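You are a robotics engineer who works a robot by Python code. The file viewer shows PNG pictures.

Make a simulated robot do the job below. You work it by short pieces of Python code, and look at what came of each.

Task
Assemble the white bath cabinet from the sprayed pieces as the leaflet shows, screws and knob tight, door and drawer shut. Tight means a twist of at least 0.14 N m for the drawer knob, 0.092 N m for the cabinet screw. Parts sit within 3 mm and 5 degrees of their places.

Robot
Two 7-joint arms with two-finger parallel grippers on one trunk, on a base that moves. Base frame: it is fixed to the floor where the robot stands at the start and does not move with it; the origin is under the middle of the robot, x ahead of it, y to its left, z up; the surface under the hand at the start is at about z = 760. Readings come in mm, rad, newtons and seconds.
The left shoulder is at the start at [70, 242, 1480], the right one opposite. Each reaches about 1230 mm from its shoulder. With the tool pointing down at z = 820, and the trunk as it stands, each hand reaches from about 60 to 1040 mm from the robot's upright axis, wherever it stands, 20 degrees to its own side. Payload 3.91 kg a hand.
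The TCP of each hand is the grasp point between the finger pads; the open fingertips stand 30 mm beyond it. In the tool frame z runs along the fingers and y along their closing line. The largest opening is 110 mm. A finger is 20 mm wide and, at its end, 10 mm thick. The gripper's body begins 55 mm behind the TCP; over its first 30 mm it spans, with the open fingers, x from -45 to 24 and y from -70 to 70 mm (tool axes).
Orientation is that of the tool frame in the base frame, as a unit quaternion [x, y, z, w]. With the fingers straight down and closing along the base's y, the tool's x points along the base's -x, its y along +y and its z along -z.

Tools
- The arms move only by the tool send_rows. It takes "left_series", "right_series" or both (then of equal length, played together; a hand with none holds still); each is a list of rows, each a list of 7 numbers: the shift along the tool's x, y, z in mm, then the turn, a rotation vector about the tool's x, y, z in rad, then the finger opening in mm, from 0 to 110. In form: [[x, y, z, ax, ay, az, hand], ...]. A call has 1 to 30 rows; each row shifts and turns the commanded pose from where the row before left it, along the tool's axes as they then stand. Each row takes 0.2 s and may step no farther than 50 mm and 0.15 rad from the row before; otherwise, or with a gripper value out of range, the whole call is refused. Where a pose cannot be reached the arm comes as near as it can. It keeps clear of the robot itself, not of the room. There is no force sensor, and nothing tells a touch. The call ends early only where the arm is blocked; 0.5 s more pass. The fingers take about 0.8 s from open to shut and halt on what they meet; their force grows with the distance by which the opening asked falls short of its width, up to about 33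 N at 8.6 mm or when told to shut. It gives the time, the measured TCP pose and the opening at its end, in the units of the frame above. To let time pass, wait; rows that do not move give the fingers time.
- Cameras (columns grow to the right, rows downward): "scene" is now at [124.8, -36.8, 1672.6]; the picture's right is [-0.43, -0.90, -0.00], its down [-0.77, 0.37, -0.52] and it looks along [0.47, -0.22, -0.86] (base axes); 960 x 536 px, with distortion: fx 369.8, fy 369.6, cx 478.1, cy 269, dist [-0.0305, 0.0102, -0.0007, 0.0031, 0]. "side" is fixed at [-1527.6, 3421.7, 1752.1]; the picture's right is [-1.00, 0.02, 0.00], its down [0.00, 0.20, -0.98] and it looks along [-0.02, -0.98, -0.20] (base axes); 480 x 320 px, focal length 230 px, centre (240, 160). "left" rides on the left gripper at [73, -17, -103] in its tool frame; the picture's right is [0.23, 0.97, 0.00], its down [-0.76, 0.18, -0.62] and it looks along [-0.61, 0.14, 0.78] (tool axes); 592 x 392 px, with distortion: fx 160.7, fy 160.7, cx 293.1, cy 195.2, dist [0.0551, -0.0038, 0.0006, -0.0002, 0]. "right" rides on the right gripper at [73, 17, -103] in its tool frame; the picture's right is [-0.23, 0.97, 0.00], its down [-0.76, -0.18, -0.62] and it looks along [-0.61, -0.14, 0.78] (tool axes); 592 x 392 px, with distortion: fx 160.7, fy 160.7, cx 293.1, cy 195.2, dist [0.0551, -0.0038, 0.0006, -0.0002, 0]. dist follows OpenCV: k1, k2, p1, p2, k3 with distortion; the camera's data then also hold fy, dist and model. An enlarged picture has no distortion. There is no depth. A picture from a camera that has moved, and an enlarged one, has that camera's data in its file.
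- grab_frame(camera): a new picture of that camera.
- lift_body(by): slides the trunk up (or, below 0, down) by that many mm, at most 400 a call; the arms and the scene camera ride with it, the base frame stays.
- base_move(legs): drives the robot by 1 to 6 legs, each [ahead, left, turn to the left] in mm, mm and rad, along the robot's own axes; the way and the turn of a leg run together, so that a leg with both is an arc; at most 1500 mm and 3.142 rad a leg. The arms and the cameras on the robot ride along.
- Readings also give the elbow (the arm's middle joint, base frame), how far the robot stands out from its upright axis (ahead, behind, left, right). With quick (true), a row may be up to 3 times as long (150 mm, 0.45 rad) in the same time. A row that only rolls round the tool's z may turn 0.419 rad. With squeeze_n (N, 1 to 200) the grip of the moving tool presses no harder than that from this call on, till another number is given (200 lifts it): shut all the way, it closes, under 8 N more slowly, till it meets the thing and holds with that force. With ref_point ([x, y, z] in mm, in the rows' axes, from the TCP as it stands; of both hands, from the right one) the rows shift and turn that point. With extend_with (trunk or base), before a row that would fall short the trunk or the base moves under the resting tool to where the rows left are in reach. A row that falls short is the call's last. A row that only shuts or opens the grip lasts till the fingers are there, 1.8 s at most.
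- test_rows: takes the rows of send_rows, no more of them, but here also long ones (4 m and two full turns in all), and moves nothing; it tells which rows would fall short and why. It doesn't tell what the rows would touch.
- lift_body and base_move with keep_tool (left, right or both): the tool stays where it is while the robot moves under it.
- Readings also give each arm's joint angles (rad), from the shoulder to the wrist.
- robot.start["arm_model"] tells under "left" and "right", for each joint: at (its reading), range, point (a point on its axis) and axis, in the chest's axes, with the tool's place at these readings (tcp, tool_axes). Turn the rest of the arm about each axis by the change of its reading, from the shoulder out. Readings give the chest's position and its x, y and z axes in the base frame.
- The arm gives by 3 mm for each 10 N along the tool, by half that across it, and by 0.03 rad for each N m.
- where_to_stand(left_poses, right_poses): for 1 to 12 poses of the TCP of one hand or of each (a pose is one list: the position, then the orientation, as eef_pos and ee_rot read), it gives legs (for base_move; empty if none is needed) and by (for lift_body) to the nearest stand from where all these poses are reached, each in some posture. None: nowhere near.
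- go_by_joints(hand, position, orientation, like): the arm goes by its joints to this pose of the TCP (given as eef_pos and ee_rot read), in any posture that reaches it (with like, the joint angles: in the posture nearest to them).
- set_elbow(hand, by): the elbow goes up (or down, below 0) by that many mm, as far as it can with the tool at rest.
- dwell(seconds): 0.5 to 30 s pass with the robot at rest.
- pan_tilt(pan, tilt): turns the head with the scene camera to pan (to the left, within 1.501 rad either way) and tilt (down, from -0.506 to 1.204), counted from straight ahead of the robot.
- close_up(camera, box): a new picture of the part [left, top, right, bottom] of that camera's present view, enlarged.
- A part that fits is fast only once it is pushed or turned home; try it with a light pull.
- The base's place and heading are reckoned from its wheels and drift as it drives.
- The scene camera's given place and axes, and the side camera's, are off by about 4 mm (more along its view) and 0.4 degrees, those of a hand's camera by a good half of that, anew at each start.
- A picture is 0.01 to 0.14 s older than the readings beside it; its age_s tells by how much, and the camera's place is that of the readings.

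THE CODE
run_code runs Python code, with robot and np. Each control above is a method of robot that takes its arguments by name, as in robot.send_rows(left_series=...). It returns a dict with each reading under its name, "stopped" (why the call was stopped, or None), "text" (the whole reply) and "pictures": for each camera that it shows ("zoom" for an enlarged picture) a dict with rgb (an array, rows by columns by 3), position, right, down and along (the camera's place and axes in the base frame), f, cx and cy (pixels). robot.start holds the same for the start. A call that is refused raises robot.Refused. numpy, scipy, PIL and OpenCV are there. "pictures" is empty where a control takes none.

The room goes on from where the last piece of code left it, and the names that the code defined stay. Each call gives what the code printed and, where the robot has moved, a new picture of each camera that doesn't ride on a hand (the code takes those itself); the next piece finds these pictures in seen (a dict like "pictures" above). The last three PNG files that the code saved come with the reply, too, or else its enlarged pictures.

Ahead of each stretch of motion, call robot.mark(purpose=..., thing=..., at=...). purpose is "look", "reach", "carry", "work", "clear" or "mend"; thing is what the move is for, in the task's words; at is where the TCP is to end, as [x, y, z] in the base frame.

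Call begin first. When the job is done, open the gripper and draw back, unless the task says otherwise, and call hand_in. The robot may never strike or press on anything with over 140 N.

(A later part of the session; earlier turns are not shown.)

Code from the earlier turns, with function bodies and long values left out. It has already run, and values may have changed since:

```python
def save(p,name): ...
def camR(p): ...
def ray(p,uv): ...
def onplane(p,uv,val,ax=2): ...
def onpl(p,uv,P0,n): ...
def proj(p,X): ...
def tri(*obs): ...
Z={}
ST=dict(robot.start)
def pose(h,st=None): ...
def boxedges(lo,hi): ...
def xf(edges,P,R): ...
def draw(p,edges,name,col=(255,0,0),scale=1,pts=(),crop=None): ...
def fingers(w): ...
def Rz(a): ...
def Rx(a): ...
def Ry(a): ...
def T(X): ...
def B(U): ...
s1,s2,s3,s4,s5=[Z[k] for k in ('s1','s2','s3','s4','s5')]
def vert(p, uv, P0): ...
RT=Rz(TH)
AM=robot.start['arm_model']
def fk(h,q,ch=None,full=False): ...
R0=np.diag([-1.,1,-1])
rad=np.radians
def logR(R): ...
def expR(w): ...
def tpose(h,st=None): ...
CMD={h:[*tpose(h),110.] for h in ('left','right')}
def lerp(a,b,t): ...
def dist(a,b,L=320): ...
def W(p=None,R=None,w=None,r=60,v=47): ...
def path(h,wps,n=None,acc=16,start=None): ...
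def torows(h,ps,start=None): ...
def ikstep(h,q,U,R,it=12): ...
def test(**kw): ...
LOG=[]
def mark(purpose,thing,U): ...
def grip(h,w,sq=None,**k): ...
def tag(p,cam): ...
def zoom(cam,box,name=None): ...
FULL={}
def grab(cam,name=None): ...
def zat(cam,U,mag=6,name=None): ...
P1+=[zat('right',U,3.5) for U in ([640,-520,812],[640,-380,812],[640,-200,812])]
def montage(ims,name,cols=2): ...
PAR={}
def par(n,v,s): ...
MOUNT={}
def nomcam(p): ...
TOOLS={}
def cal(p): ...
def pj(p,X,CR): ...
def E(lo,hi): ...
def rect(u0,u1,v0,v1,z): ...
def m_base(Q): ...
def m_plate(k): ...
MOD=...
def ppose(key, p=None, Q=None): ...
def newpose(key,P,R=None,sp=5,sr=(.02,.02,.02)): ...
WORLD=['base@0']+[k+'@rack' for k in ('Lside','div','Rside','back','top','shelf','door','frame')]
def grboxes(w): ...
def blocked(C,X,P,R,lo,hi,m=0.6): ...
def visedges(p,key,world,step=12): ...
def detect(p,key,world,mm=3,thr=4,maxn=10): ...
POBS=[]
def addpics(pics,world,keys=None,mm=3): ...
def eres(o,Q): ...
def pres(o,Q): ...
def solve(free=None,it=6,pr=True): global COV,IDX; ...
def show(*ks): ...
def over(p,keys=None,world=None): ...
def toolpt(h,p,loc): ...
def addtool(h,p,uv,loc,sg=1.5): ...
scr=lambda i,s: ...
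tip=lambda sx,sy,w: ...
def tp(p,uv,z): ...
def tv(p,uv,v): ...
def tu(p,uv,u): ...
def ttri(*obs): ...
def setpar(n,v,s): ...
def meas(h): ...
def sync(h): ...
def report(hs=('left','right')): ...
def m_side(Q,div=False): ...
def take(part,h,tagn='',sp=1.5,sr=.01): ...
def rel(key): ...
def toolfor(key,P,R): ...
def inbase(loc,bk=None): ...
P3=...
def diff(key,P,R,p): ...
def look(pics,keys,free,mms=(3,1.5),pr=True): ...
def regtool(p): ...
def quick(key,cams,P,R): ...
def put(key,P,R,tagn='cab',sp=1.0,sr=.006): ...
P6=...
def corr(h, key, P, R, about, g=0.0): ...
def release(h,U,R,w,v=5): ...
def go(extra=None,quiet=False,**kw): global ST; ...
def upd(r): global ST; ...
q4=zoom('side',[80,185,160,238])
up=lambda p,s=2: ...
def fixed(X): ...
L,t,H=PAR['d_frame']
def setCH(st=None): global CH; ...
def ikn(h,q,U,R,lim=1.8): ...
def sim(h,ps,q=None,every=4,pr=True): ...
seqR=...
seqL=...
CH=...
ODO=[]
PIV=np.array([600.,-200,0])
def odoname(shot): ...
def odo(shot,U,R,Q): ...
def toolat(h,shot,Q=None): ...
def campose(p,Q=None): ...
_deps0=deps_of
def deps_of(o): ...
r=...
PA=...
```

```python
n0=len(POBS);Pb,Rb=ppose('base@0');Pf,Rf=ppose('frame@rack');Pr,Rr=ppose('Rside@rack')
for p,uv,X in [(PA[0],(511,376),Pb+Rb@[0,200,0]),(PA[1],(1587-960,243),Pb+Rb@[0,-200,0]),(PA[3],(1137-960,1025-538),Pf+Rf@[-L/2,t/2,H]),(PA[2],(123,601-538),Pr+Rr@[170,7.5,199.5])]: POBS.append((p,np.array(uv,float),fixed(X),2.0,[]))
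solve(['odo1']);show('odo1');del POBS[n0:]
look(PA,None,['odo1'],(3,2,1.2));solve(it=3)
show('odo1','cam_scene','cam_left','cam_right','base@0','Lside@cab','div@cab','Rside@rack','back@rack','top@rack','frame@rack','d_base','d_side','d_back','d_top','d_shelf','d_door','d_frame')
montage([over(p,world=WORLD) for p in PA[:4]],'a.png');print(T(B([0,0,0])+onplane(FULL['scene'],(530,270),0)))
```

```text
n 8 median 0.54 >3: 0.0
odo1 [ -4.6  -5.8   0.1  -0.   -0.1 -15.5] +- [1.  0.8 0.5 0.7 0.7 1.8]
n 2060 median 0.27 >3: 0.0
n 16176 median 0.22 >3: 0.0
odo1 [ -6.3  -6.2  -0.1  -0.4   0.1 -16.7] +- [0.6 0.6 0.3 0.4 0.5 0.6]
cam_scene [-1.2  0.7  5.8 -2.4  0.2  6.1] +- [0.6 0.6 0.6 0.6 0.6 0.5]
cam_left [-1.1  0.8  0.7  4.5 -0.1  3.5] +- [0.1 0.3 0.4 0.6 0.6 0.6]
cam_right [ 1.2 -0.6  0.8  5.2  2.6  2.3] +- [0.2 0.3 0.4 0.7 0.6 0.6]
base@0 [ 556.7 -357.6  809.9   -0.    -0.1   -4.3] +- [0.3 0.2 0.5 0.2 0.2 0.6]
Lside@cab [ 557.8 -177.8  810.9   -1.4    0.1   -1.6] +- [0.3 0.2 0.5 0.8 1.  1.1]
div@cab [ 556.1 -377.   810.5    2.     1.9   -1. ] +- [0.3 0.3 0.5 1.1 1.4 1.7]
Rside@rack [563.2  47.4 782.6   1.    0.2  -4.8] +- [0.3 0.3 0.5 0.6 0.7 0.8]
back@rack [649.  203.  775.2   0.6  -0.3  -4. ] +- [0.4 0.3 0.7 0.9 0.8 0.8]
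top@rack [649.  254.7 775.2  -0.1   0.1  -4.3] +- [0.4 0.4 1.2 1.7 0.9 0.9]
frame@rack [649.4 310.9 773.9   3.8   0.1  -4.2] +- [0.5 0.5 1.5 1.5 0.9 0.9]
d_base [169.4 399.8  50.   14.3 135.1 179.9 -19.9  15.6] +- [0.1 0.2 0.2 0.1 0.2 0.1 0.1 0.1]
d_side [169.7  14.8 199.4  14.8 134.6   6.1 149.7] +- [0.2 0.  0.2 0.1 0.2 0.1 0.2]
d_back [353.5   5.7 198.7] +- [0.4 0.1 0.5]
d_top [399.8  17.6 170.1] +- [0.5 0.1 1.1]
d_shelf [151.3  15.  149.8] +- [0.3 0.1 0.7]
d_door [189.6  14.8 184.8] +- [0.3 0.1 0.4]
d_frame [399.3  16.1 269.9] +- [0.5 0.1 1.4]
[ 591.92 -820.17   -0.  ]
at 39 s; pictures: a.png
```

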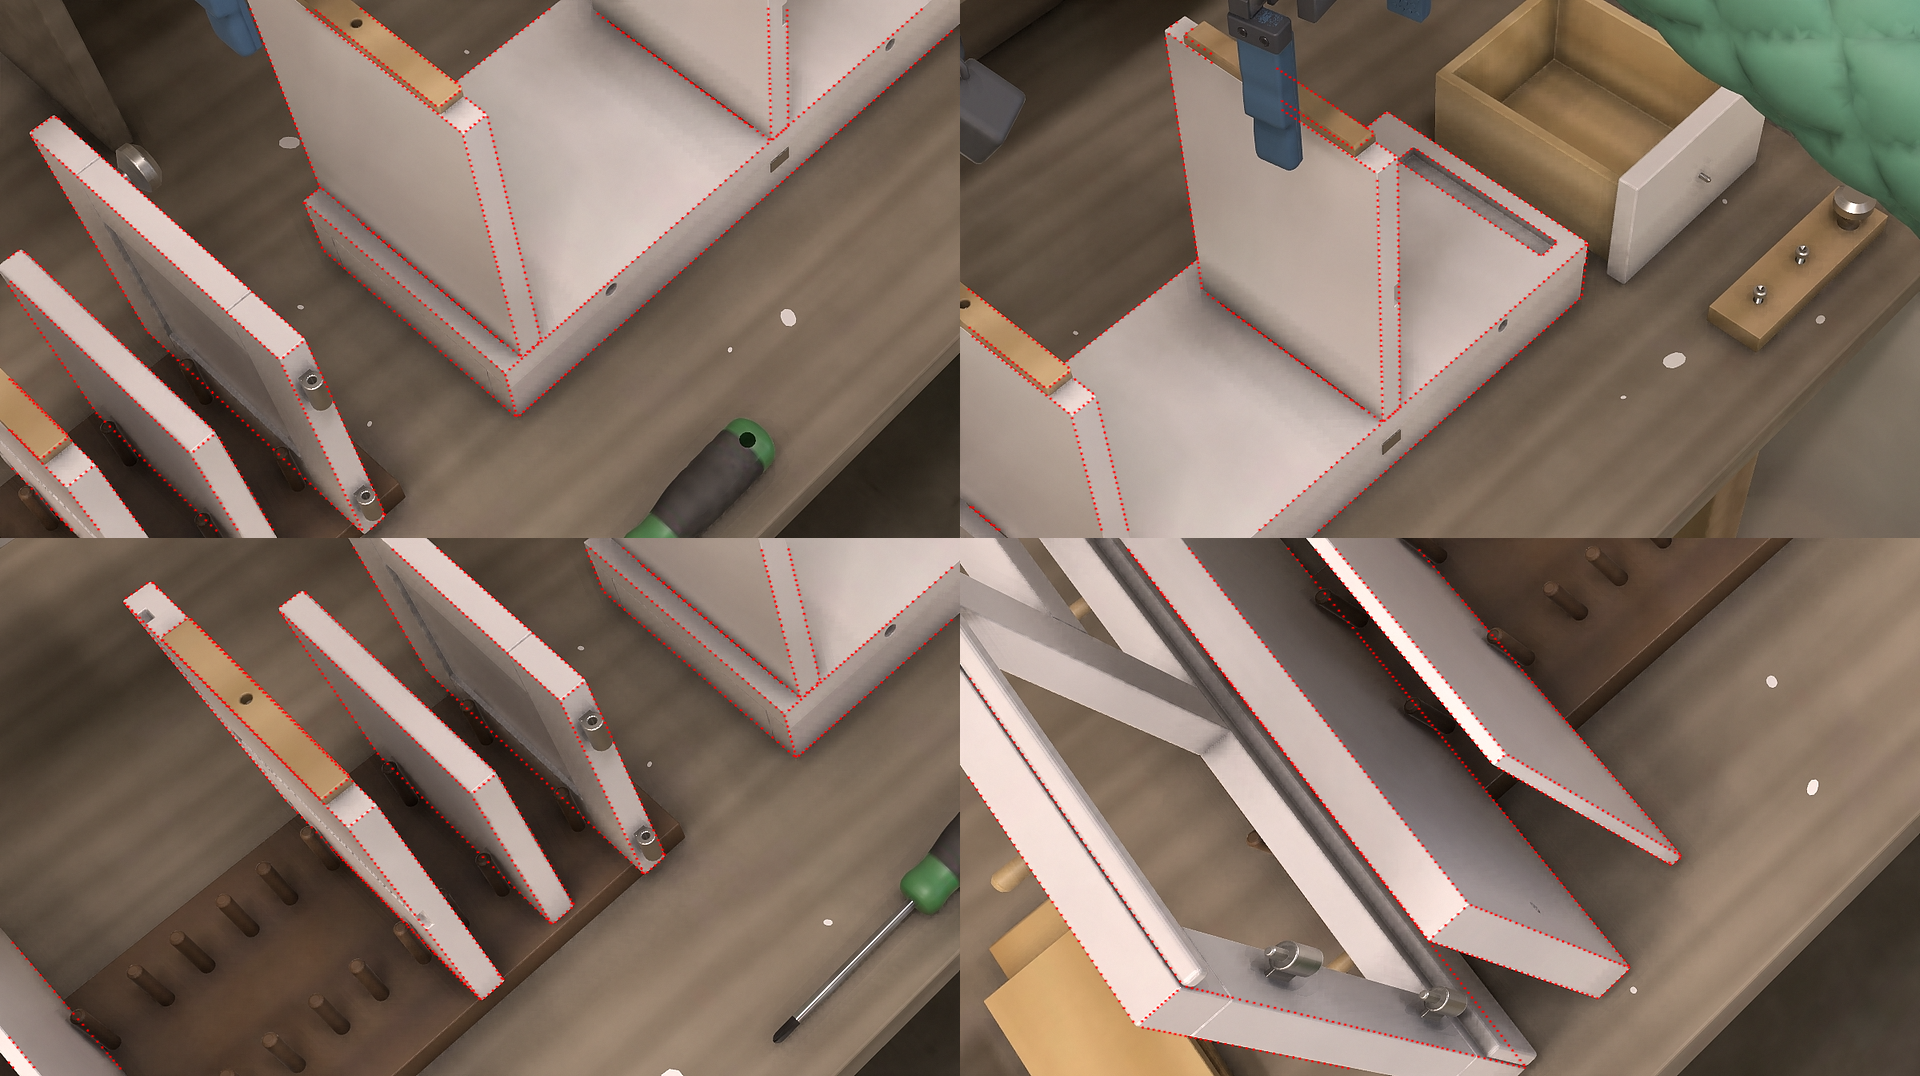

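```python
YAW=Rz(-.0043);sync('left');sync('right')
Ug=ppose('Rside@rack')[0]+[85,-.4,182]
pl=path('left',[W([648,232,1092],YAW@R0,30)])
pr=path('right',[W([Ug[0],Ug[1],1083],YAW@R0,34,r=50),W(Ug+[0,0,70])])
pr=[tuple(CMD['right'])]*1+pr
print(len(pl),len(pr),[int(pl[min(i,len(pl)-1)][0][1]-pr[i][0][1]) for i in range(len(pr))])
sim('right',pr)
pl=pl+[pl[-1]]*(len(pr)-len(pl))
print(robot.test_rows(left_series=torows('left',pl),right_series=torows('right',pr))['text'])
mark('reach','right side panel',Ug+[0,0,70])
go(left=pl,right=pr)
P9=[zat('scene',U_,6) for U_ in ([600,-177,900],[640,-450,900],[600,60,900])]+[zat('right',[600,47,980],3),zat('right',[700,47,980],3),zat('right',[640,-60,950],3),zat('right',[640,200,960],3),zat('left',[600,203,970],2.5),zat('left',[620,50,980],2.5),zat('left',[600,310,1040],2)]
look(P9,None,[]);solve(it=2);show('odo1','cam_scene','cam_left','cam_right','Rside@rack','back@rack');report()
montage([over(p) for p in (P9[3],P9[4],P9[7],P9[8])],'a.png')
```

```text
11 14 [240, 256, 273, 282, 283, 285, 286, 288, 282, 260, 223, 191, 185, 185]
3 [ 590. -307. 1084.] [ 0.73  0.74 -0.85  1.88  1.03 -1.8   0.32] elb [ 133. -503. 1187.] wr [ 582. -304. 1280.] 
7 [ 620. -127. 1083.] [ 0.87  0.55 -1.1   1.91  1.03 -1.8   0.71] elb [ 241. -447. 1186.] wr [ 611. -124. 1280.] 
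11 [ 647.   40. 1064.] [ 0.93  0.3  -1.25  1.81  0.99 -1.79  0.97] elb [ 336. -346. 1174.] wr [ 638.   43. 1261.] 
13 [ 648.   47. 1035.] [ 0.91  0.29 -1.27  1.78  0.96 -1.75  0.97] elb [ 331. -338. 1163.] wr [ 639.   50. 1232.] 
min elbow v -514 max err 0.001 limit margin 0.21
every row is in reach
t 42.8 rows 14
left at [ 648.4  233.7 1091.4] err [ 0.4  1.7 -0.6] mrad [-2. -1.  1.] read-cam [-1.2  8.  -0.5] w 30.9 q [ 1.1   1.12 -1.45  2.2   1.22 -1.44  1.48] elb [ 546.  730. 1360.]
right at [ 646.8   49.  1035.7] err [-1.4  2.   1.1] mrad [-2.  4. -0.] read-cam [2.1 6.4 1.1] w 34.2 q [ 0.92  0.28 -1.29  1.76  0.96 -1.75  0.96] elb [ 336. -338. 1166.]
n 1282 median 0.29 >3: 0.0
n 17458 median 0.22 >3: 0.0
odo1 [ -6.1  -6.7   0.1  -0.7  -0.1 -16.6] +- [0.5 0.5 0.2 0.4 0.5 0.5]
cam_scene [-1.1  0.9  5.4 -2.3  0.1  6. ] +- [0.5 0.5 0.6 0.6 0.5 0.5]
cam_left [-1.   0.8  0.6  4.3 -0.1  3.2] +- [0.1 0.3 0.4 0.6 0.5 0.5]
cam_right [ 1.1 -0.7  0.7  4.8  2.9  1.9] +- [0.2 0.3 0.4 0.7 0.6 0.6]
Rside@rack [563.1  47.4 782.6   0.8   0.3  -4.3] +- [0.3 0.2 0.5 0.5 0.7 0.7]
back@rack [648.9 203.1 775.3   0.4  -0.3  -3.7] +- [0.4 0.3 0.7 0.8 0.8 0.7]
left at [ 648.4  232.9 1092. ] err [0.4 0.9 0. ] mrad [-3. -2.  1.] read-cam [-1.3  8.8 -1.1] w 30.9 q [ 1.1   1.12 -1.45  2.2   1.22 -1.44  1.48] elb [ 546.  730. 1360.]
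right at [ 646.7   48.4 1035.7] err [-1.4  1.5  1. ] mrad [-2.  3.  1.] read-cam [2.2 6.9 1.1] w 34.2 q [ 0.92  0.28 -1.29  1.76  0.96 -1.75  0.96] elb [ 336. -338. 1166.]
at 43 s; pictures: scene, side, a.png
```

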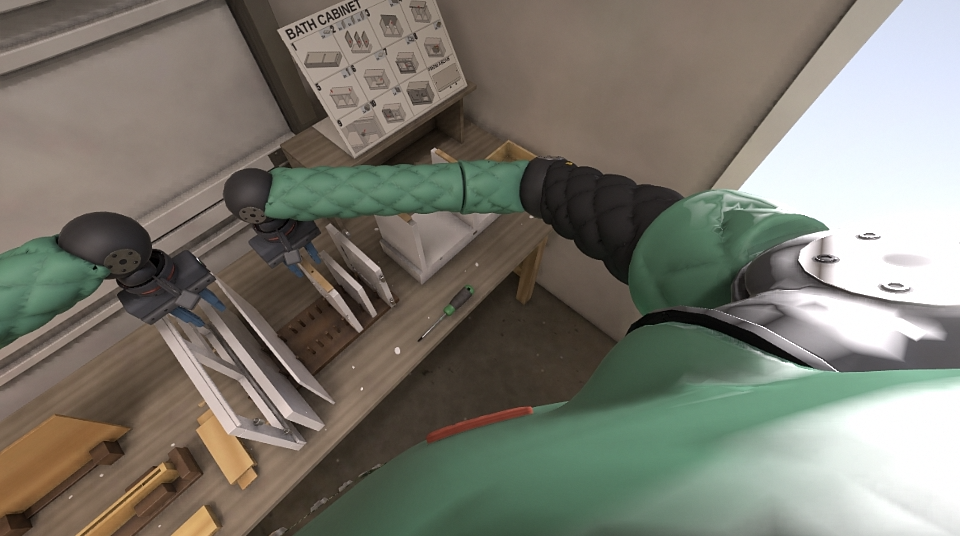

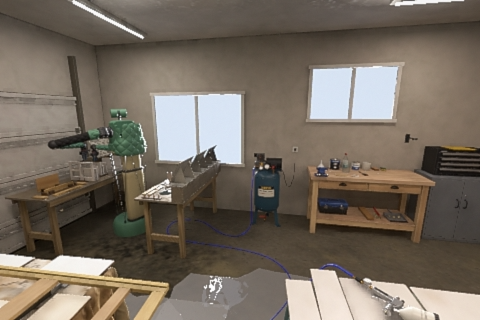

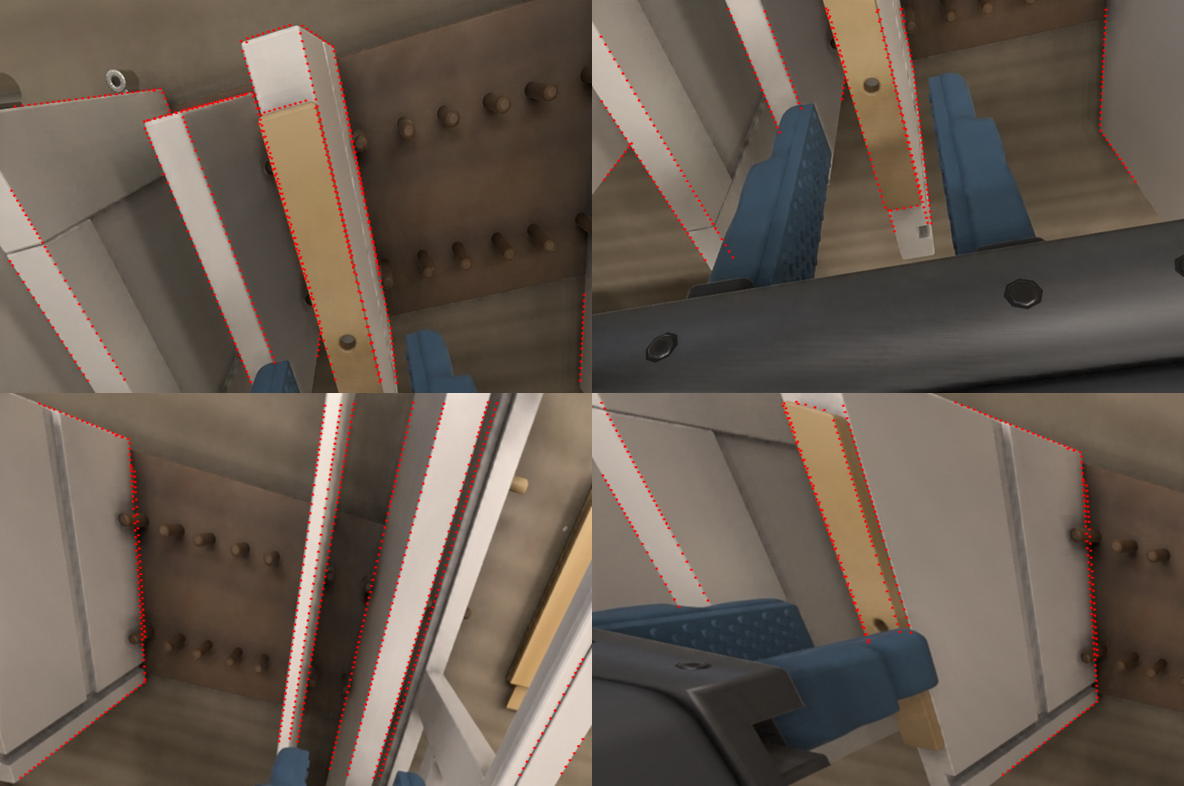

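```python
sync('right');mark('reach','right side panel',Ug)
go(right=path('right',[W(Ug,YAW@R0,34,v=35)]));grip('right',0)
k=take('Rside','right')
P7=[zat('right',[570,47,985],2.5),zat('right',[600,-30,950],2.5),zat('right',[600,190,900],2.5),zat('left',[620,50,900],2.5),zat('scene',[600,40,900],6)]
look(P7,None,[k],(2,1.2));show(k)
P,R=inbase([0,-180,20]);Ut,Rt=toolfor(k,P,R);U=sync('right')[0]
ps=path('right',[W(U+[0,0,55],None,r=10,v=30),W([U[0],U[1],1205],Rt,r=45),W([Ut[0],-130,1235],Rt,r=60),W([Ut[0],Ut[1],1235],Rt,r=100),W(Ut,Rt,v=40)])
for b in ps: print(b[0].round(),end=' ')
q,mv,me,mm=sim('right',ps);tt=robot.test_rows(right_series=torows('right',ps))['text'];print(tt)
if mv>-640 and tt.startswith('every'):
    mark('carry','right side panel',Ut);go(right=ps)
    P8=[zat('scene',U_,6) for U_ in ([600,-500,860],[640,-200,900])]+[zat('right',[560,-537,1030],2.5),zat('right',[600,-480,812],3),zat('right',[620,-380,920],2.5)]
    look(P8,['base@0','Lside@cab','div@cab',k],[k]);P,R=inbase([0,-180,0]);diff(k,P,R,P8[0]);show(k)
    montage([over(p) for p in P8[:1]],'a.png',1);montage([over(p) for p in P8[2:]],'b.png')
```

```text
t 44.2 rows 5
right at [647.3  47.6 964. ] err [-0.9  0.6 -0.6] mrad [ 1. -1.  2.] read-cam [2.2 7.7 0.1] w 34.2 q [ 0.86  0.28 -1.33  1.69  0.9  -1.65  0.92] elb [ 321. -328. 1143.]
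t 44.7 rows 1
right at [647.2  47.6 964.6] err [-1.   0.6 -0. ] mrad [2. 2. 2.] read-cam [2.4 6.8 0.1] w 14.9 q [ 0.87  0.28 -1.33  1.69  0.9  -1.65  0.92] elb [ 321. -328. 1143.]
n 627 median 0.29 >3: 0.0
Rside@right [ 84.4  -0.3 183.4  -1.3   2.   -0.7] +- [0.4 0.2 0.4 1.  2.1 2.2]
[648.  47. 973.] [648.  47. 997.] [ 648.   47. 1029.] [ 648.   47. 1074.] [ 648.   47. 1121.] [ 648.   47. 1167.] [ 647.   24. 1206.] [ 645.  -22. 1217.] [ 643.  -68. 1224.] [ 641. -114. 1231.] [ 640. -161. 1234.] [ 640. -208. 1235.] [ 640. -254. 1235.] [ 640. -301. 1235.] [ 640. -348. 1235.] [ 640. -395. 1235.] [ 640. -442. 1235.] [ 640. -486. 1227.] [ 640. -520. 1201.] [ 640. -535. 1163.] [ 640. -537. 1123.] [ 640. -537. 1083.] [ 640. -537. 1045.] [ 640. -537. 1021.] [ 640. -537. 1013.] 3 [ 648.   47. 1074.] [ 0.94  0.29 -1.25  1.81  1.   -1.8   0.99] elb [ 342. -342. 1179.] wr [ 639.   50. 1271.] 
7 [ 645.  -22. 1217.] [ 1.21  0.42 -1.28  1.91  1.3  -1.8   1.04] elb [ 359. -422. 1309.] wr [ 636.  -18. 1414.] 
11 [ 640. -208. 1235.] [ 1.21  0.69 -1.21  1.9   1.35 -1.77  0.77] elb [ 254. -520. 1340.] wr [ 631. -204. 1432.] 
15 [ 640. -395. 1235.] [ 1.22  0.88 -1.17  1.75  1.37 -1.72  0.44] elb [ 168. -569. 1365.] wr [ 631. -392. 1432.] 
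19 [ 640. -535. 1163.] [ 1.16  0.94 -1.19  1.52  1.33 -1.6   0.17] elb [ 133. -578. 1355.] wr [ 631. -532. 1359.] 
23 [ 640. -537. 1021.] [ 1.03  0.89 -1.24  1.41  1.26 -1.42  0.13] elb [ 139. -561. 1303.] wr [ 631. -534. 1218.] 
24 [ 640. -537. 1013.] [ 1.03  0.88 -1.24  1.41  1.25 -1.41  0.12] elb [ 140. -559. 1300.] wr [ 631. -534. 1210.] 
min elbow v -580 max err 0.0 limit margin 0.21
every row is in reach
t 50.8 rows 25
right at [ 639.3 -537.1 1013. ] err [-1.   0.4 -0.3] mrad [-1. -3.  1.] read-cam [12.3  7.3 -1.2] w 14.9 q [ 1.06  0.86 -1.28  1.39  1.26 -1.39  0.12] elb [ 149. -559. 1306.]
n 940 median 0.32 >3: 0.01
part - goal [ 0.69 -0.1  19.45] mrad [-1.9 -3.7  1.8]
Rside@right [ 84.4  -0.4 183.2  -0.8   2.3  -1.3] +- [0.2 0.1 0.2 0.7 1.3 1.6]
at 51 s; pictures: scene, side, a.png, b.png
```

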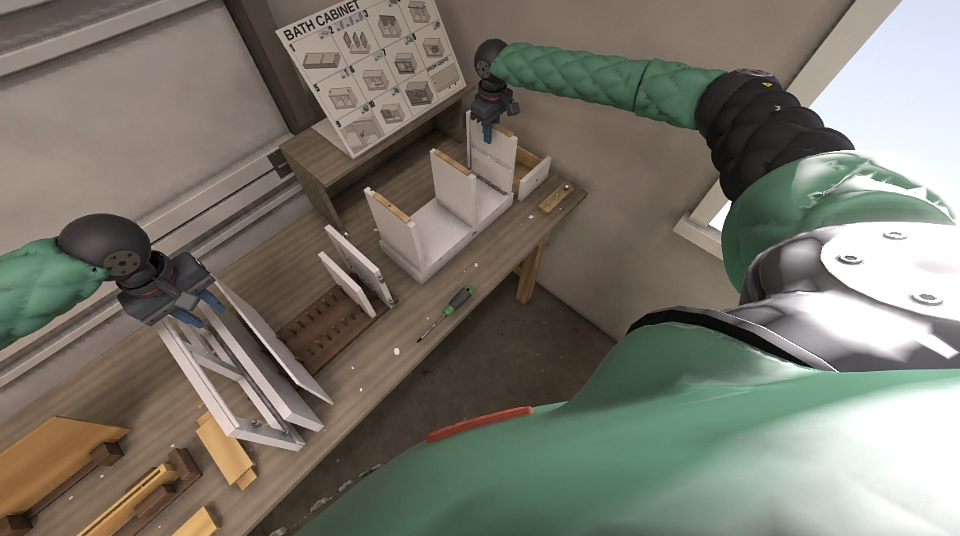

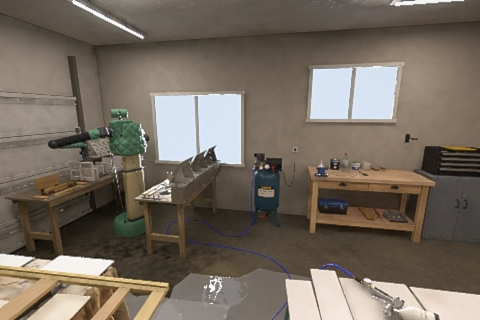

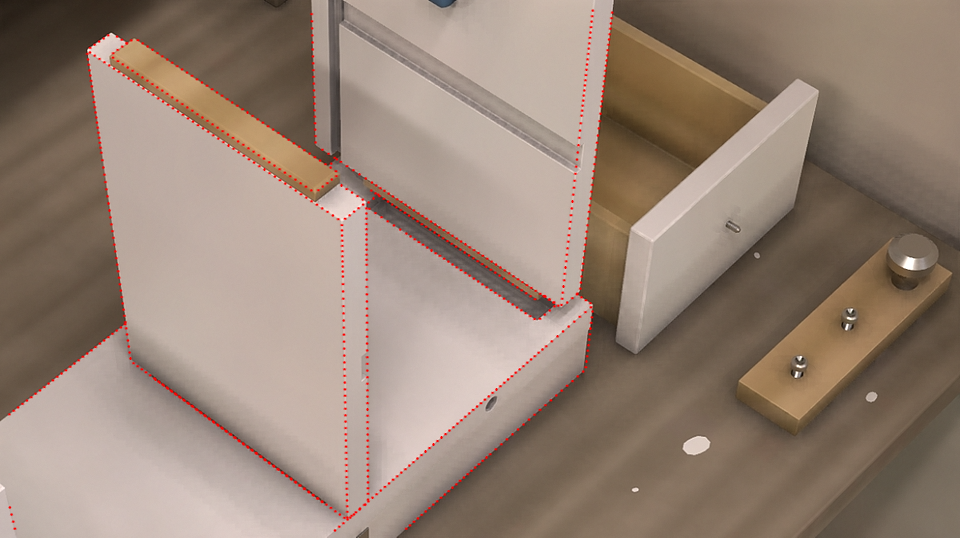

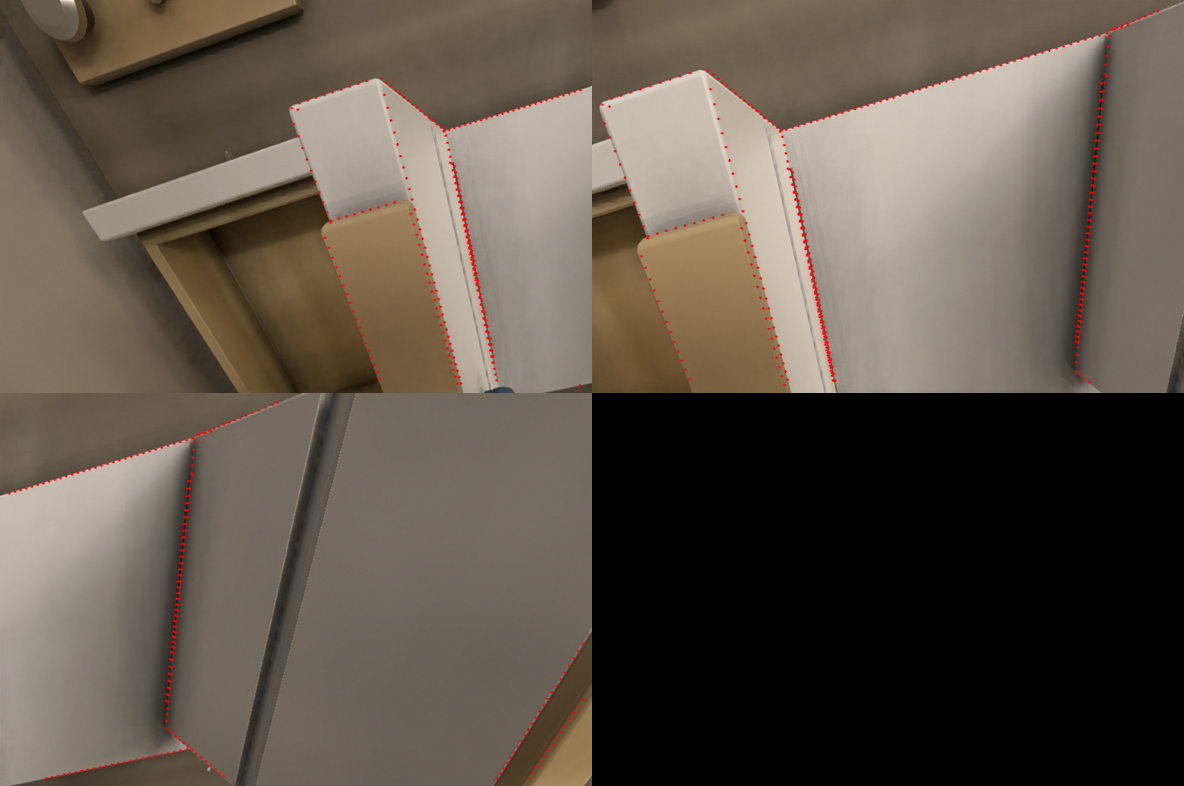

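```python
sd=zoom('scene',[660,170,820,260],'b.png')
Ut,Rt=corr('right',k,P,R,[75,0,-5],0.2);print(Ut)
mark('work','right side panel',Ut)
go(right=path('right',[W(Ut+[0,0,11],Rt,r=4,v=6),W(Ut+[0,0,-4],Rt,v=3.5)]))
Pa=quick(k,[('scene',[600,-500,860],6),('right',[560,-537,1030],2.5),('right',[600,-480,812],3)],P,R)
montage([Pa[0]['rgb'],Pa[2]['rgb']],'a.png')
```

```text
[ 639.71 -537.23  993.15]
t 52.5 rows 7
right at [ 640.4 -536.6  993.8] err [0.7 0.7 4.7] mrad [ 1.  3. -2.] read-cam [12.4  6.7  0.5] w 14.9 q [ 1.05  0.85 -1.3   1.36  1.26 -1.37  0.12] elb [ 155. -555. 1297.]
part - goal [0.18 0.26 0.26] mrad [ 0.   0.1 -0.2]
at 53 s; pictures: scene, side, b.png, a.png
```

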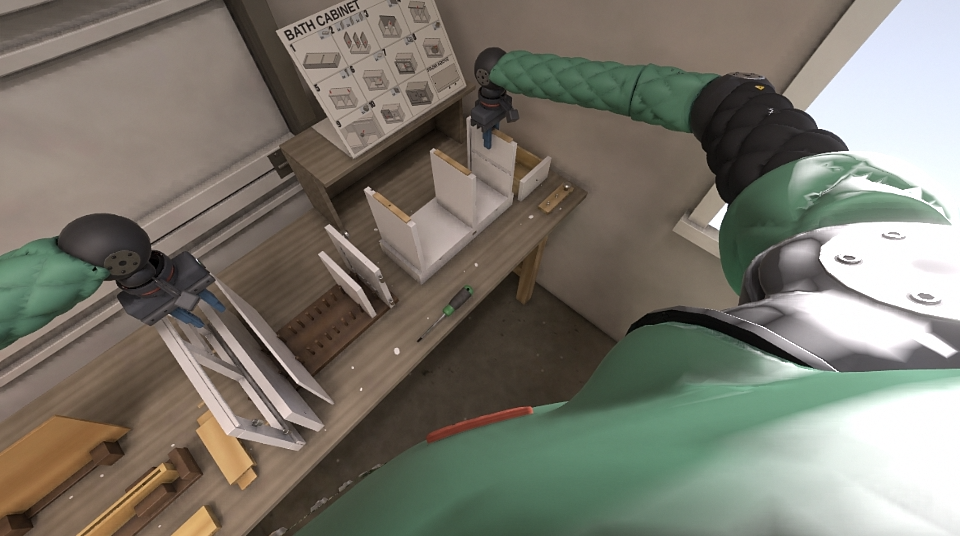

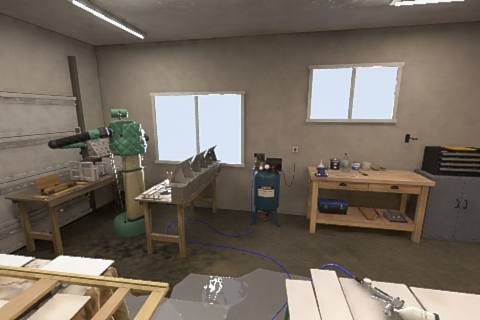

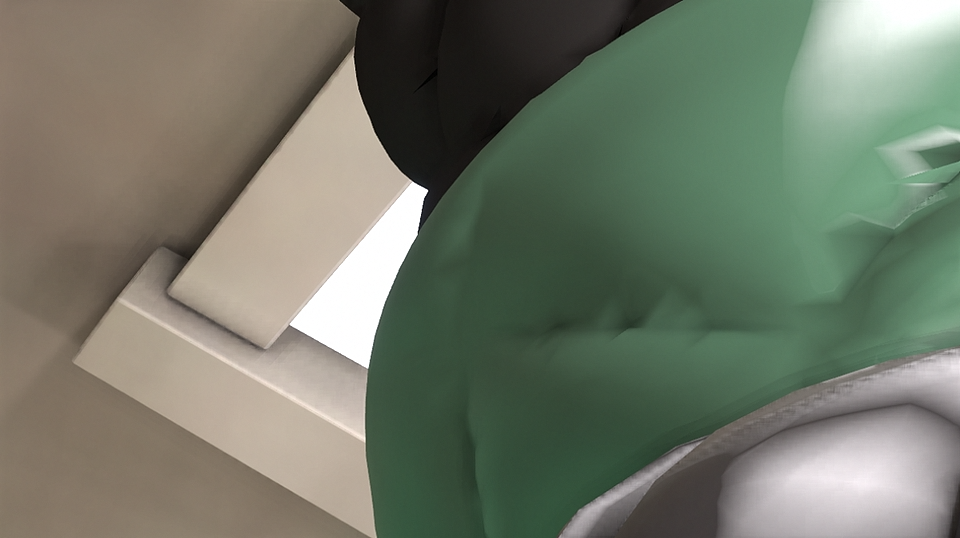

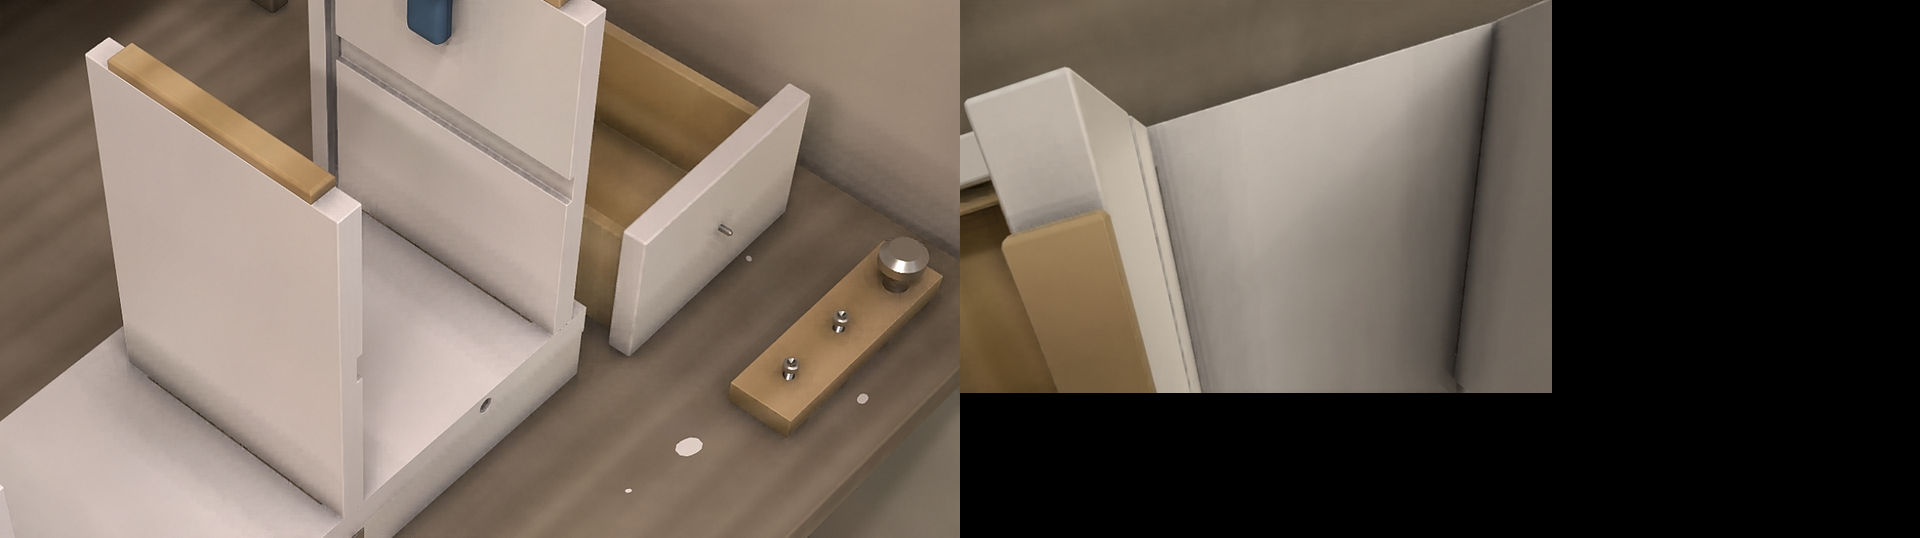

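```python
print('top holes',tv(s3,(570,343),245.9+.8),tv(s4,(596,359),245.9-.8))
print('sill',tv(sd,(163,247),-781),tv(sd,(186,258),-781))
def frame(z,y):
    z=np.array(z,float);z/=np.linalg.norm(z);y=np.array(y,float);y-=z*(y@z);y/=np.linalg.norm(y);return np.c_[np.cross(y,z),y,z]
ph=rad(22);dz=np.array([np.sin(ph),np.cos(ph),0])
for ys in (1,-1):
    print('y',ys)
    ps=path('right',[W([640,-537,1085],R0),W([500,-450,1100],Ry(rad(-30))@R0),W([450,-170,1150],frame(dz,[0,0,ys])),W([480,-90,1150]),W([587,-340,1080],frame([1,0,0],[0,0,ys])),W([587,-340,1020])])
    sim('right',ps,every=5)
```

```text
top holes [469.07 246.7  854.74] [827.87 245.1  856.16]
sill [ 122.63 -781.    875.4 ] [ 111.61 -781.    876.3 ]
y 1
4 [ 588. -505. 1091.] [ 1.04  1.07 -1.23  1.73  1.25 -1.28  0.27] elb [  54. -593. 1344.] wr [ 543. -501. 1284.] 
9 [ 491. -401. 1109.] [ 0.86  1.31 -1.19  2.08  1.31 -0.82  0.43] elb [ -72. -603. 1379.] wr [ 391. -444. 1276.] 
14 [ 471. -290. 1129.] [ 0.74  1.28 -1.13  2.1   2.05 -0.66  0.13] elb [ -74. -598. 1354.] wr [ 381. -422. 1241.] 
19 [ 454. -174. 1148.] [ 0.47  1.13 -0.97  2.12  2.68 -0.66 -0.21] elb [ -65. -567. 1262.] wr [ 373. -346. 1165.] 
24 [ 518. -178. 1125.] [ 0.3   1.01 -0.82  2.12  2.73 -0.26 -0.29] elb [ -72. -529. 1193.] wr [ 372. -307. 1132.] 
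29 [ 570. -300. 1091.] [ 0.05  0.82 -0.48  2.04  2.72  0.11 -0.41] elb [-112. -451. 1103.] wr [ 375. -333. 1098.] 
33 [ 587. -340. 1020.] [-0.03  0.62 -0.34  1.91  2.6   0.11 -0.46] elb [-111. -366. 1034.] wr [ 388. -337. 1027.] 
min elbow v -603 max err 0.0 limit margin 0.1
y -1
4 [ 588. -505. 1091.] [ 1.04  1.07 -1.23  1.73  1.25 -1.28  0.27] elb [  54. -593. 1344.] wr [ 542. -501. 1284.] 
9 [ 495. -420. 1105.] [ 0.83  1.33 -1.22  2.14  0.83 -0.72  0.45] elb [ -87. -602. 1382.] wr [ 363. -423. 1257.] 
14 [ 481. -344. 1119.] [ 0.62  1.36 -1.15  2.22  0.18 -0.27  0.48] elb [-117. -595. 1372.] wr [ 308. -388. 1209.] 
19 [ 468. -268. 1132.] [ 0.13  1.21 -0.65  2.19 -0.4   0.18  0.4 ] elb [-147. -558. 1275.] wr [ 306. -375. 1166.] 
24 [ 454. -192. 1146.] [ 0.15  1.05 -0.61  2.13 -0.6   0.64  0.06] elb [-116. -527. 1201.] wr [ 351. -354. 1153.] 
29 [ 507. -153. 1132.] [ 0.21  0.93 -0.69  2.13 -0.79  0.41  0.06] elb [ -79. -501. 1153.] wr [ 378. -297. 1139.] 
34 [ 560. -276. 1098.] [ 0.09  0.89 -0.56  2.06 -0.81 -0.05  0.02] elb [-108. -479. 1132.] wr [ 370. -330. 1105.] 
39 [ 587. -340. 1020.] [ 0.01  0.7  -0.44  1.91 -0.96 -0.17  0.02] elb [-107. -402. 1059.] wr [ 388. -337. 1027.] 
min elbow v -603 max err 0.001 limit margin 0.29
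at 53 s; pictures: none, as the robot has not moved
```

```python
mark('clear','right side panel',[495,-420,1105])
release('right',Ut+[0,0,-1],Rt,34);put(k,P,R)
sync('left');Ug=ppose('back@rack')[0]+[-15,0,177]
pr=path('right',[W(Ut+[0,0,95],Rt,r=35,v=35),W([495,-420,1105],Ry(rad(-42))@R0,50)])
pl=path('left',[W(Ug+[0,0,95],YAW@R0,26,r=25),W(Ug,v=30)])
sim('right',pr);sim('left',pl)
mark('reach','back panel',Ug)
go(left=pl,right=pr)
par('d_gr',[151,158,5,92,107.5,4],1.5)
def m_side2(sg,div=False):
    def f(Q):
        e,bx=m_side(Q,div);t,H=Q['d_side'][1:3];a,b,d,z0,z1,d2=Q['d_gr'];y=sg*t/2;ex=[]
        if not div: ex+=[[[a,y,0],[a,y,H]],[[b,y,0],[b,y,H]],[[a,y,H],[a,y-sg*d,H]],[[b,y,H],[b,y-sg*d,H]],[[a,y-sg*d,H],[b,y-sg*d,H]]]
        if div or sg>0: ex+=[[[0,y,z0],[148,y,z0]],[[0,y,z1],[148,y,z1]]]
        return np.concatenate([e,np.array(ex,float)]),bx
    return f
MOD.update(Lside=m_side2(-1),Rside=m_side2(1),div=m_side2(-1,True))
_deps1=deps_of
def deps_of(o):
    d=_deps1(o)
    if 'd_side' in d: d.add('d_gr')
    return d
PB=[zat('scene',U_,6) for U_ in ([640,-177,920],[640,-450,920],[600,200,900])]+[zat('right',[680,-533,980],3.5),zat('right',[680,-180,980],3.5),zat('right',[600,-377,950],2.5),zat('right',[560,-480,860],2.5),zat('right',[560,-220,860],2.5),zat('left',[560,203,974],2),zat('left',[600,0,900],2)]
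look(PB,None,['Rside@cab'],(2,1.2));print(tv(PB[1],(0,0),0) if 0 else '')
montage([over(p) for p in PB[:2]],'a.png');montage([over(p) for p in PB[3:9]],'b.png')
```

```text
t 53.4 rows 2
right at [ 639.6 -537.1  992.4] err [-0.1  0.2  0.3] mrad [ 1.  4. -1.] read-cam [11.4  7.3 -0.6] w 33.7 q [ 1.05  0.85 -1.3   1.37  1.26 -1.37  0.12] elb [ 152. -555. 1300.]
3 [ 633. -531. 1085.] [ 1.1   0.95 -1.26  1.52  1.3  -1.44  0.17] elb [ 121. -577. 1337.] wr [ 616. -528. 1281.] 
7 [ 548. -463. 1099.] [ 0.93  1.2  -1.2   1.96  1.08 -1.    0.43] elb [ -20. -601. 1356.] wr [ 453. -459. 1275.] 
11 [ 495. -420. 1105.] [ 0.78  1.33 -1.19  2.16  0.74 -0.72  0.71] elb [ -90. -601. 1377.] wr [ 359. -417. 1253.] 
min elbow v -602 max err 0.001 limit margin 0.36
3 [ 634.  203. 1009.] [ 1.02  1.02 -1.51  2.13  1.1  -1.38  1.52] elb [ 567.  691. 1315.] wr [ 625.  206. 1206.] 
6 [634. 203. 952.] [ 0.97  0.99 -1.54  2.06  1.04 -1.32  1.51] elb [ 564.  682. 1292.] wr [ 625.  206. 1149.] 
min elbow v 682 max err 0.001 limit margin 0.31
t 56.9 rows 12
left at [633.7 205.4 950.9] err [-0.2  2.3 -1.4] mrad [-1.  0.  1.] read-cam [-0.5  7.8 -0.9] w 26.1 q [ 0.95  1.   -1.54  2.06  1.03 -1.3   1.5 ] elb [ 554.  689. 1296.]
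right at [ 494.  -420.7 1106. ] err [-1.  -0.7  1. ] mrad [ 3. -2. -3.] read-cam [ 9.9  4.2 -0.3] w 49.8 q [ 0.78  1.3  -1.18  2.14  0.74 -0.74  0.7 ] elb [ -80. -603. 1363.]
n 1574 median 0.31 >3: 0.0
at 57 s; pictures: scene, side, a.png, b.png
```

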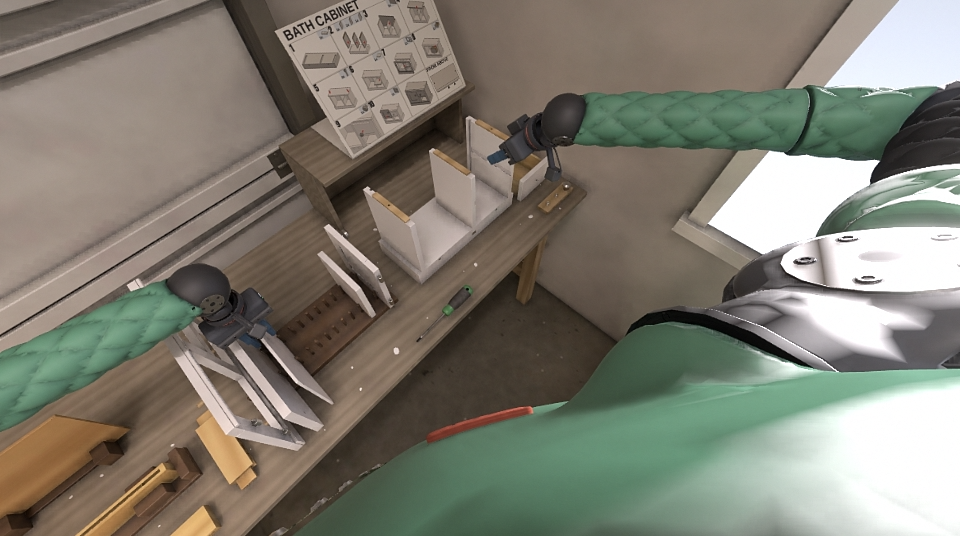

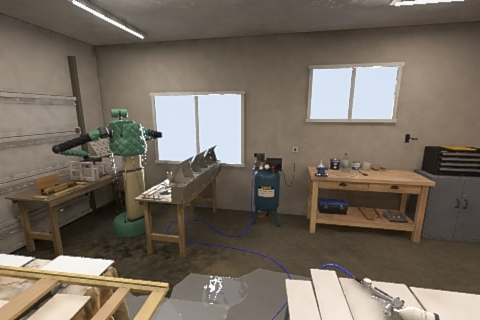

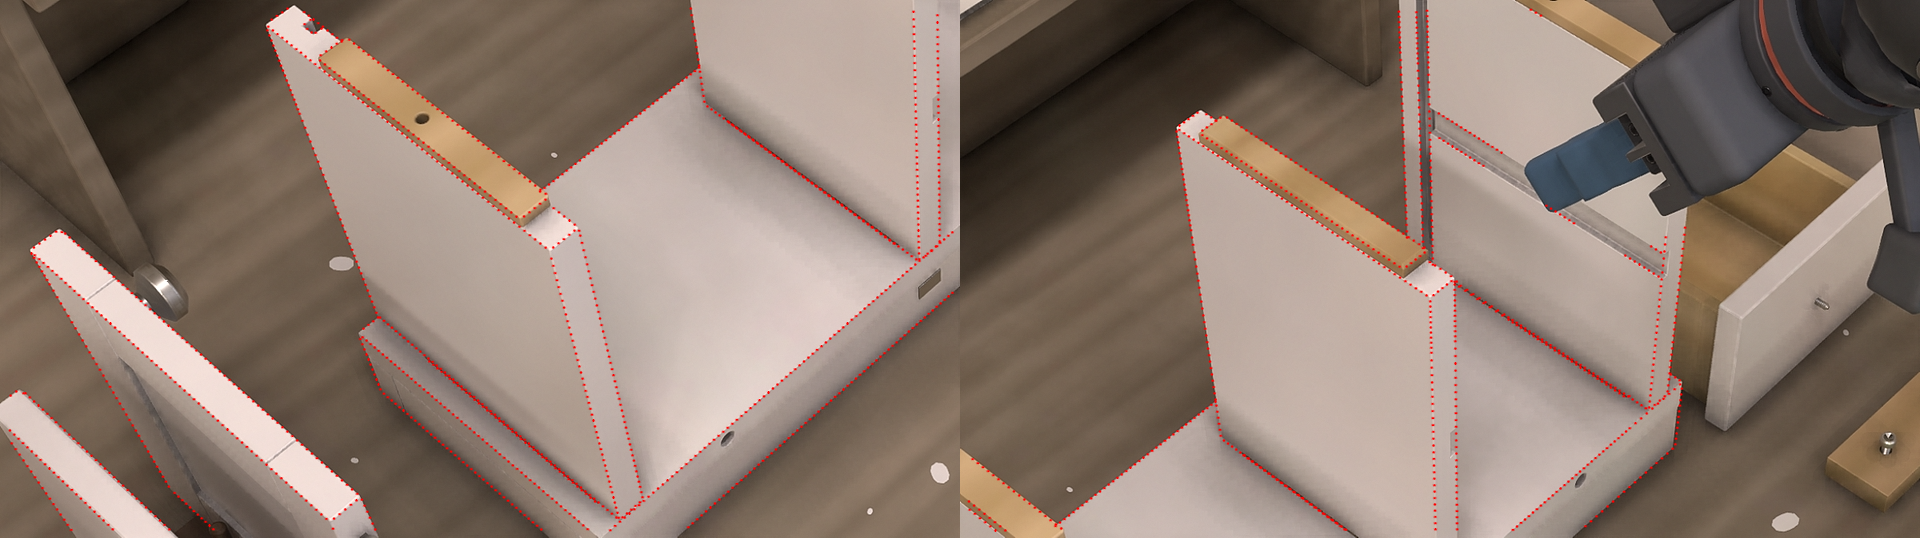

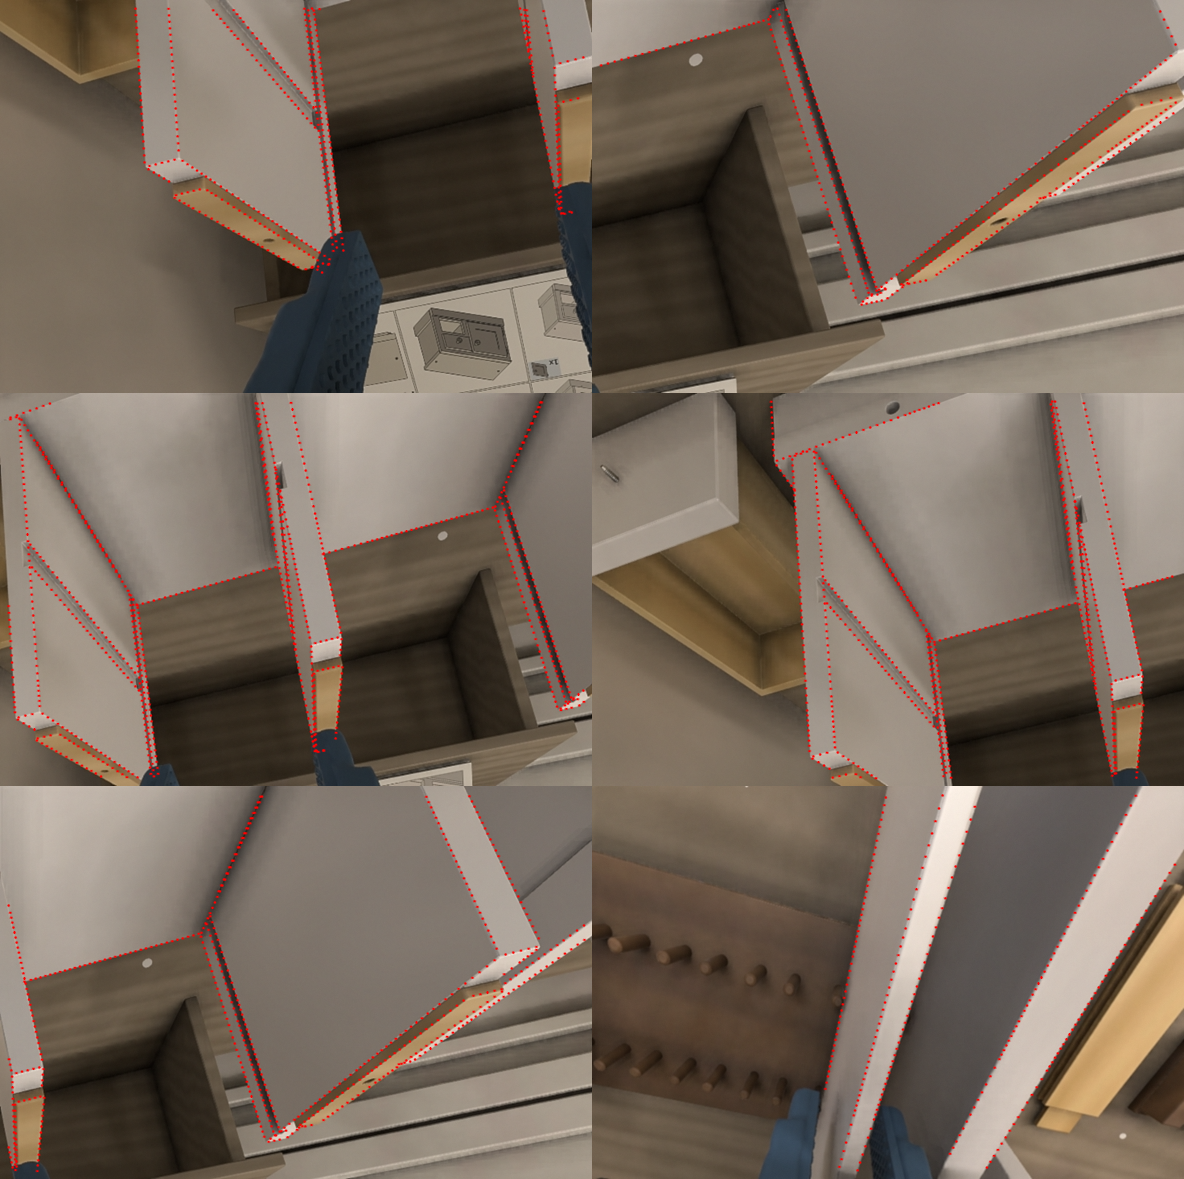

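```python
for p in [Z['s1'],Z['s2']]+P1[:4]+P3[3:5]+P6[3:7]+P8+P9[3:9]+PB: addpics([p],p['world'],p['keys'],1.2)
solve(it=3);show('d_gr','d_side','base@0','Lside@cab','div@cab','Rside@cab','back@rack','odo1','cam_left','cam_right','cam_scene')
U,_=sync('left');print(U)
ps=path('left',[W([U[0],203.1,U[2]],None,v=5)]);ps.append((ps[-1][0],ps[-1][1],0.))
go(left=ps)
k=take('back','left')
P7=[zat('left',[540,203,974],2),zat('left',[600,0,900],2),zat('left',[600,260,940],2.5),zat('scene',[540,200,880],6),zat('scene',[740,200,880],6)]
look(P7,None,[k],(2,1.2));show(k)
montage([over(p) for p in P7[3:]],'a.png');montage([over(p) for p in P7[:2]],'b.png')
```

```text
n 21256 median 0.24 >3: 0.0
d_gr [151.2 158.2   5.   92.4 107.8   4. ] +- [0.2 0.2 0.3 0.3 0.3 1.5]
d_side [169.7  14.8 199.7  14.8 134.6   6.1 149.8] +- [0.1 0.  0.2 0.1 0.2 0.1 0.2]
base@0 [ 556.5 -357.7  810.4   -0.1   -0.1   -3.7] +- [0.2 0.2 0.4 0.2 0.2 0.4]
Lside@cab [ 557.5 -177.7  811.2   -1.     0.3   -1.7] +- [0.3 0.2 0.4 0.6 0.8 0.8]
div@cab [ 555.9 -377.3  810.7    1.3    2.2   -1.6] +- [0.3 0.2 0.4 0.7 1.  1.1]
Rside@cab [ 556.  -538.1  811.1   -0.7    0.8    1.3] +- [0.4 0.4 0.5 1.9 2.3 1.5]
back@rack [648.6 203.  775.9   0.   -0.4  -3.6] +- [0.4 0.3 0.6 0.7 0.8 0.6]
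odo1 [ -5.8  -6.9   0.   -0.7  -0.3 -16.8] +- [0.5 0.4 0.2 0.3 0.4 0.4]
cam_left [-1.   1.   0.   4.2  0.   3. ] +- [0.1 0.3 0.4 0.5 0.5 0.5]
cam_right [ 1.1 -0.5  0.2  4.3  2.8  1.4] +- [0.1 0.3 0.4 0.6 0.5 0.5]
cam_scene [-1.2  0.9  4.8 -2.2  0.2  5.6] +- [0.5 0.5 0.5 0.5 0.5 0.4]
[633.62 205.33 951.43]
t 57.6 rows 2
left at [632.3 203.2 950.4] err [-1.4  0.1 -1. ] mrad [1. 0. 1.] read-cam [-0.2  7.5 -0. ] w 5.8 q [ 0.95  1.   -1.54  2.05  1.03 -1.3   1.5 ] elb [ 557.  688. 1293.]
n 315 median 0.17 >3: 0.0
back@left [-15.9   0.2 174.2  -1.8  -1.1   0.5] +- [1.  0.2 1.1 1.2 4.1 1.6]
at 58 s; pictures: scene, side, a.png, b.png
```

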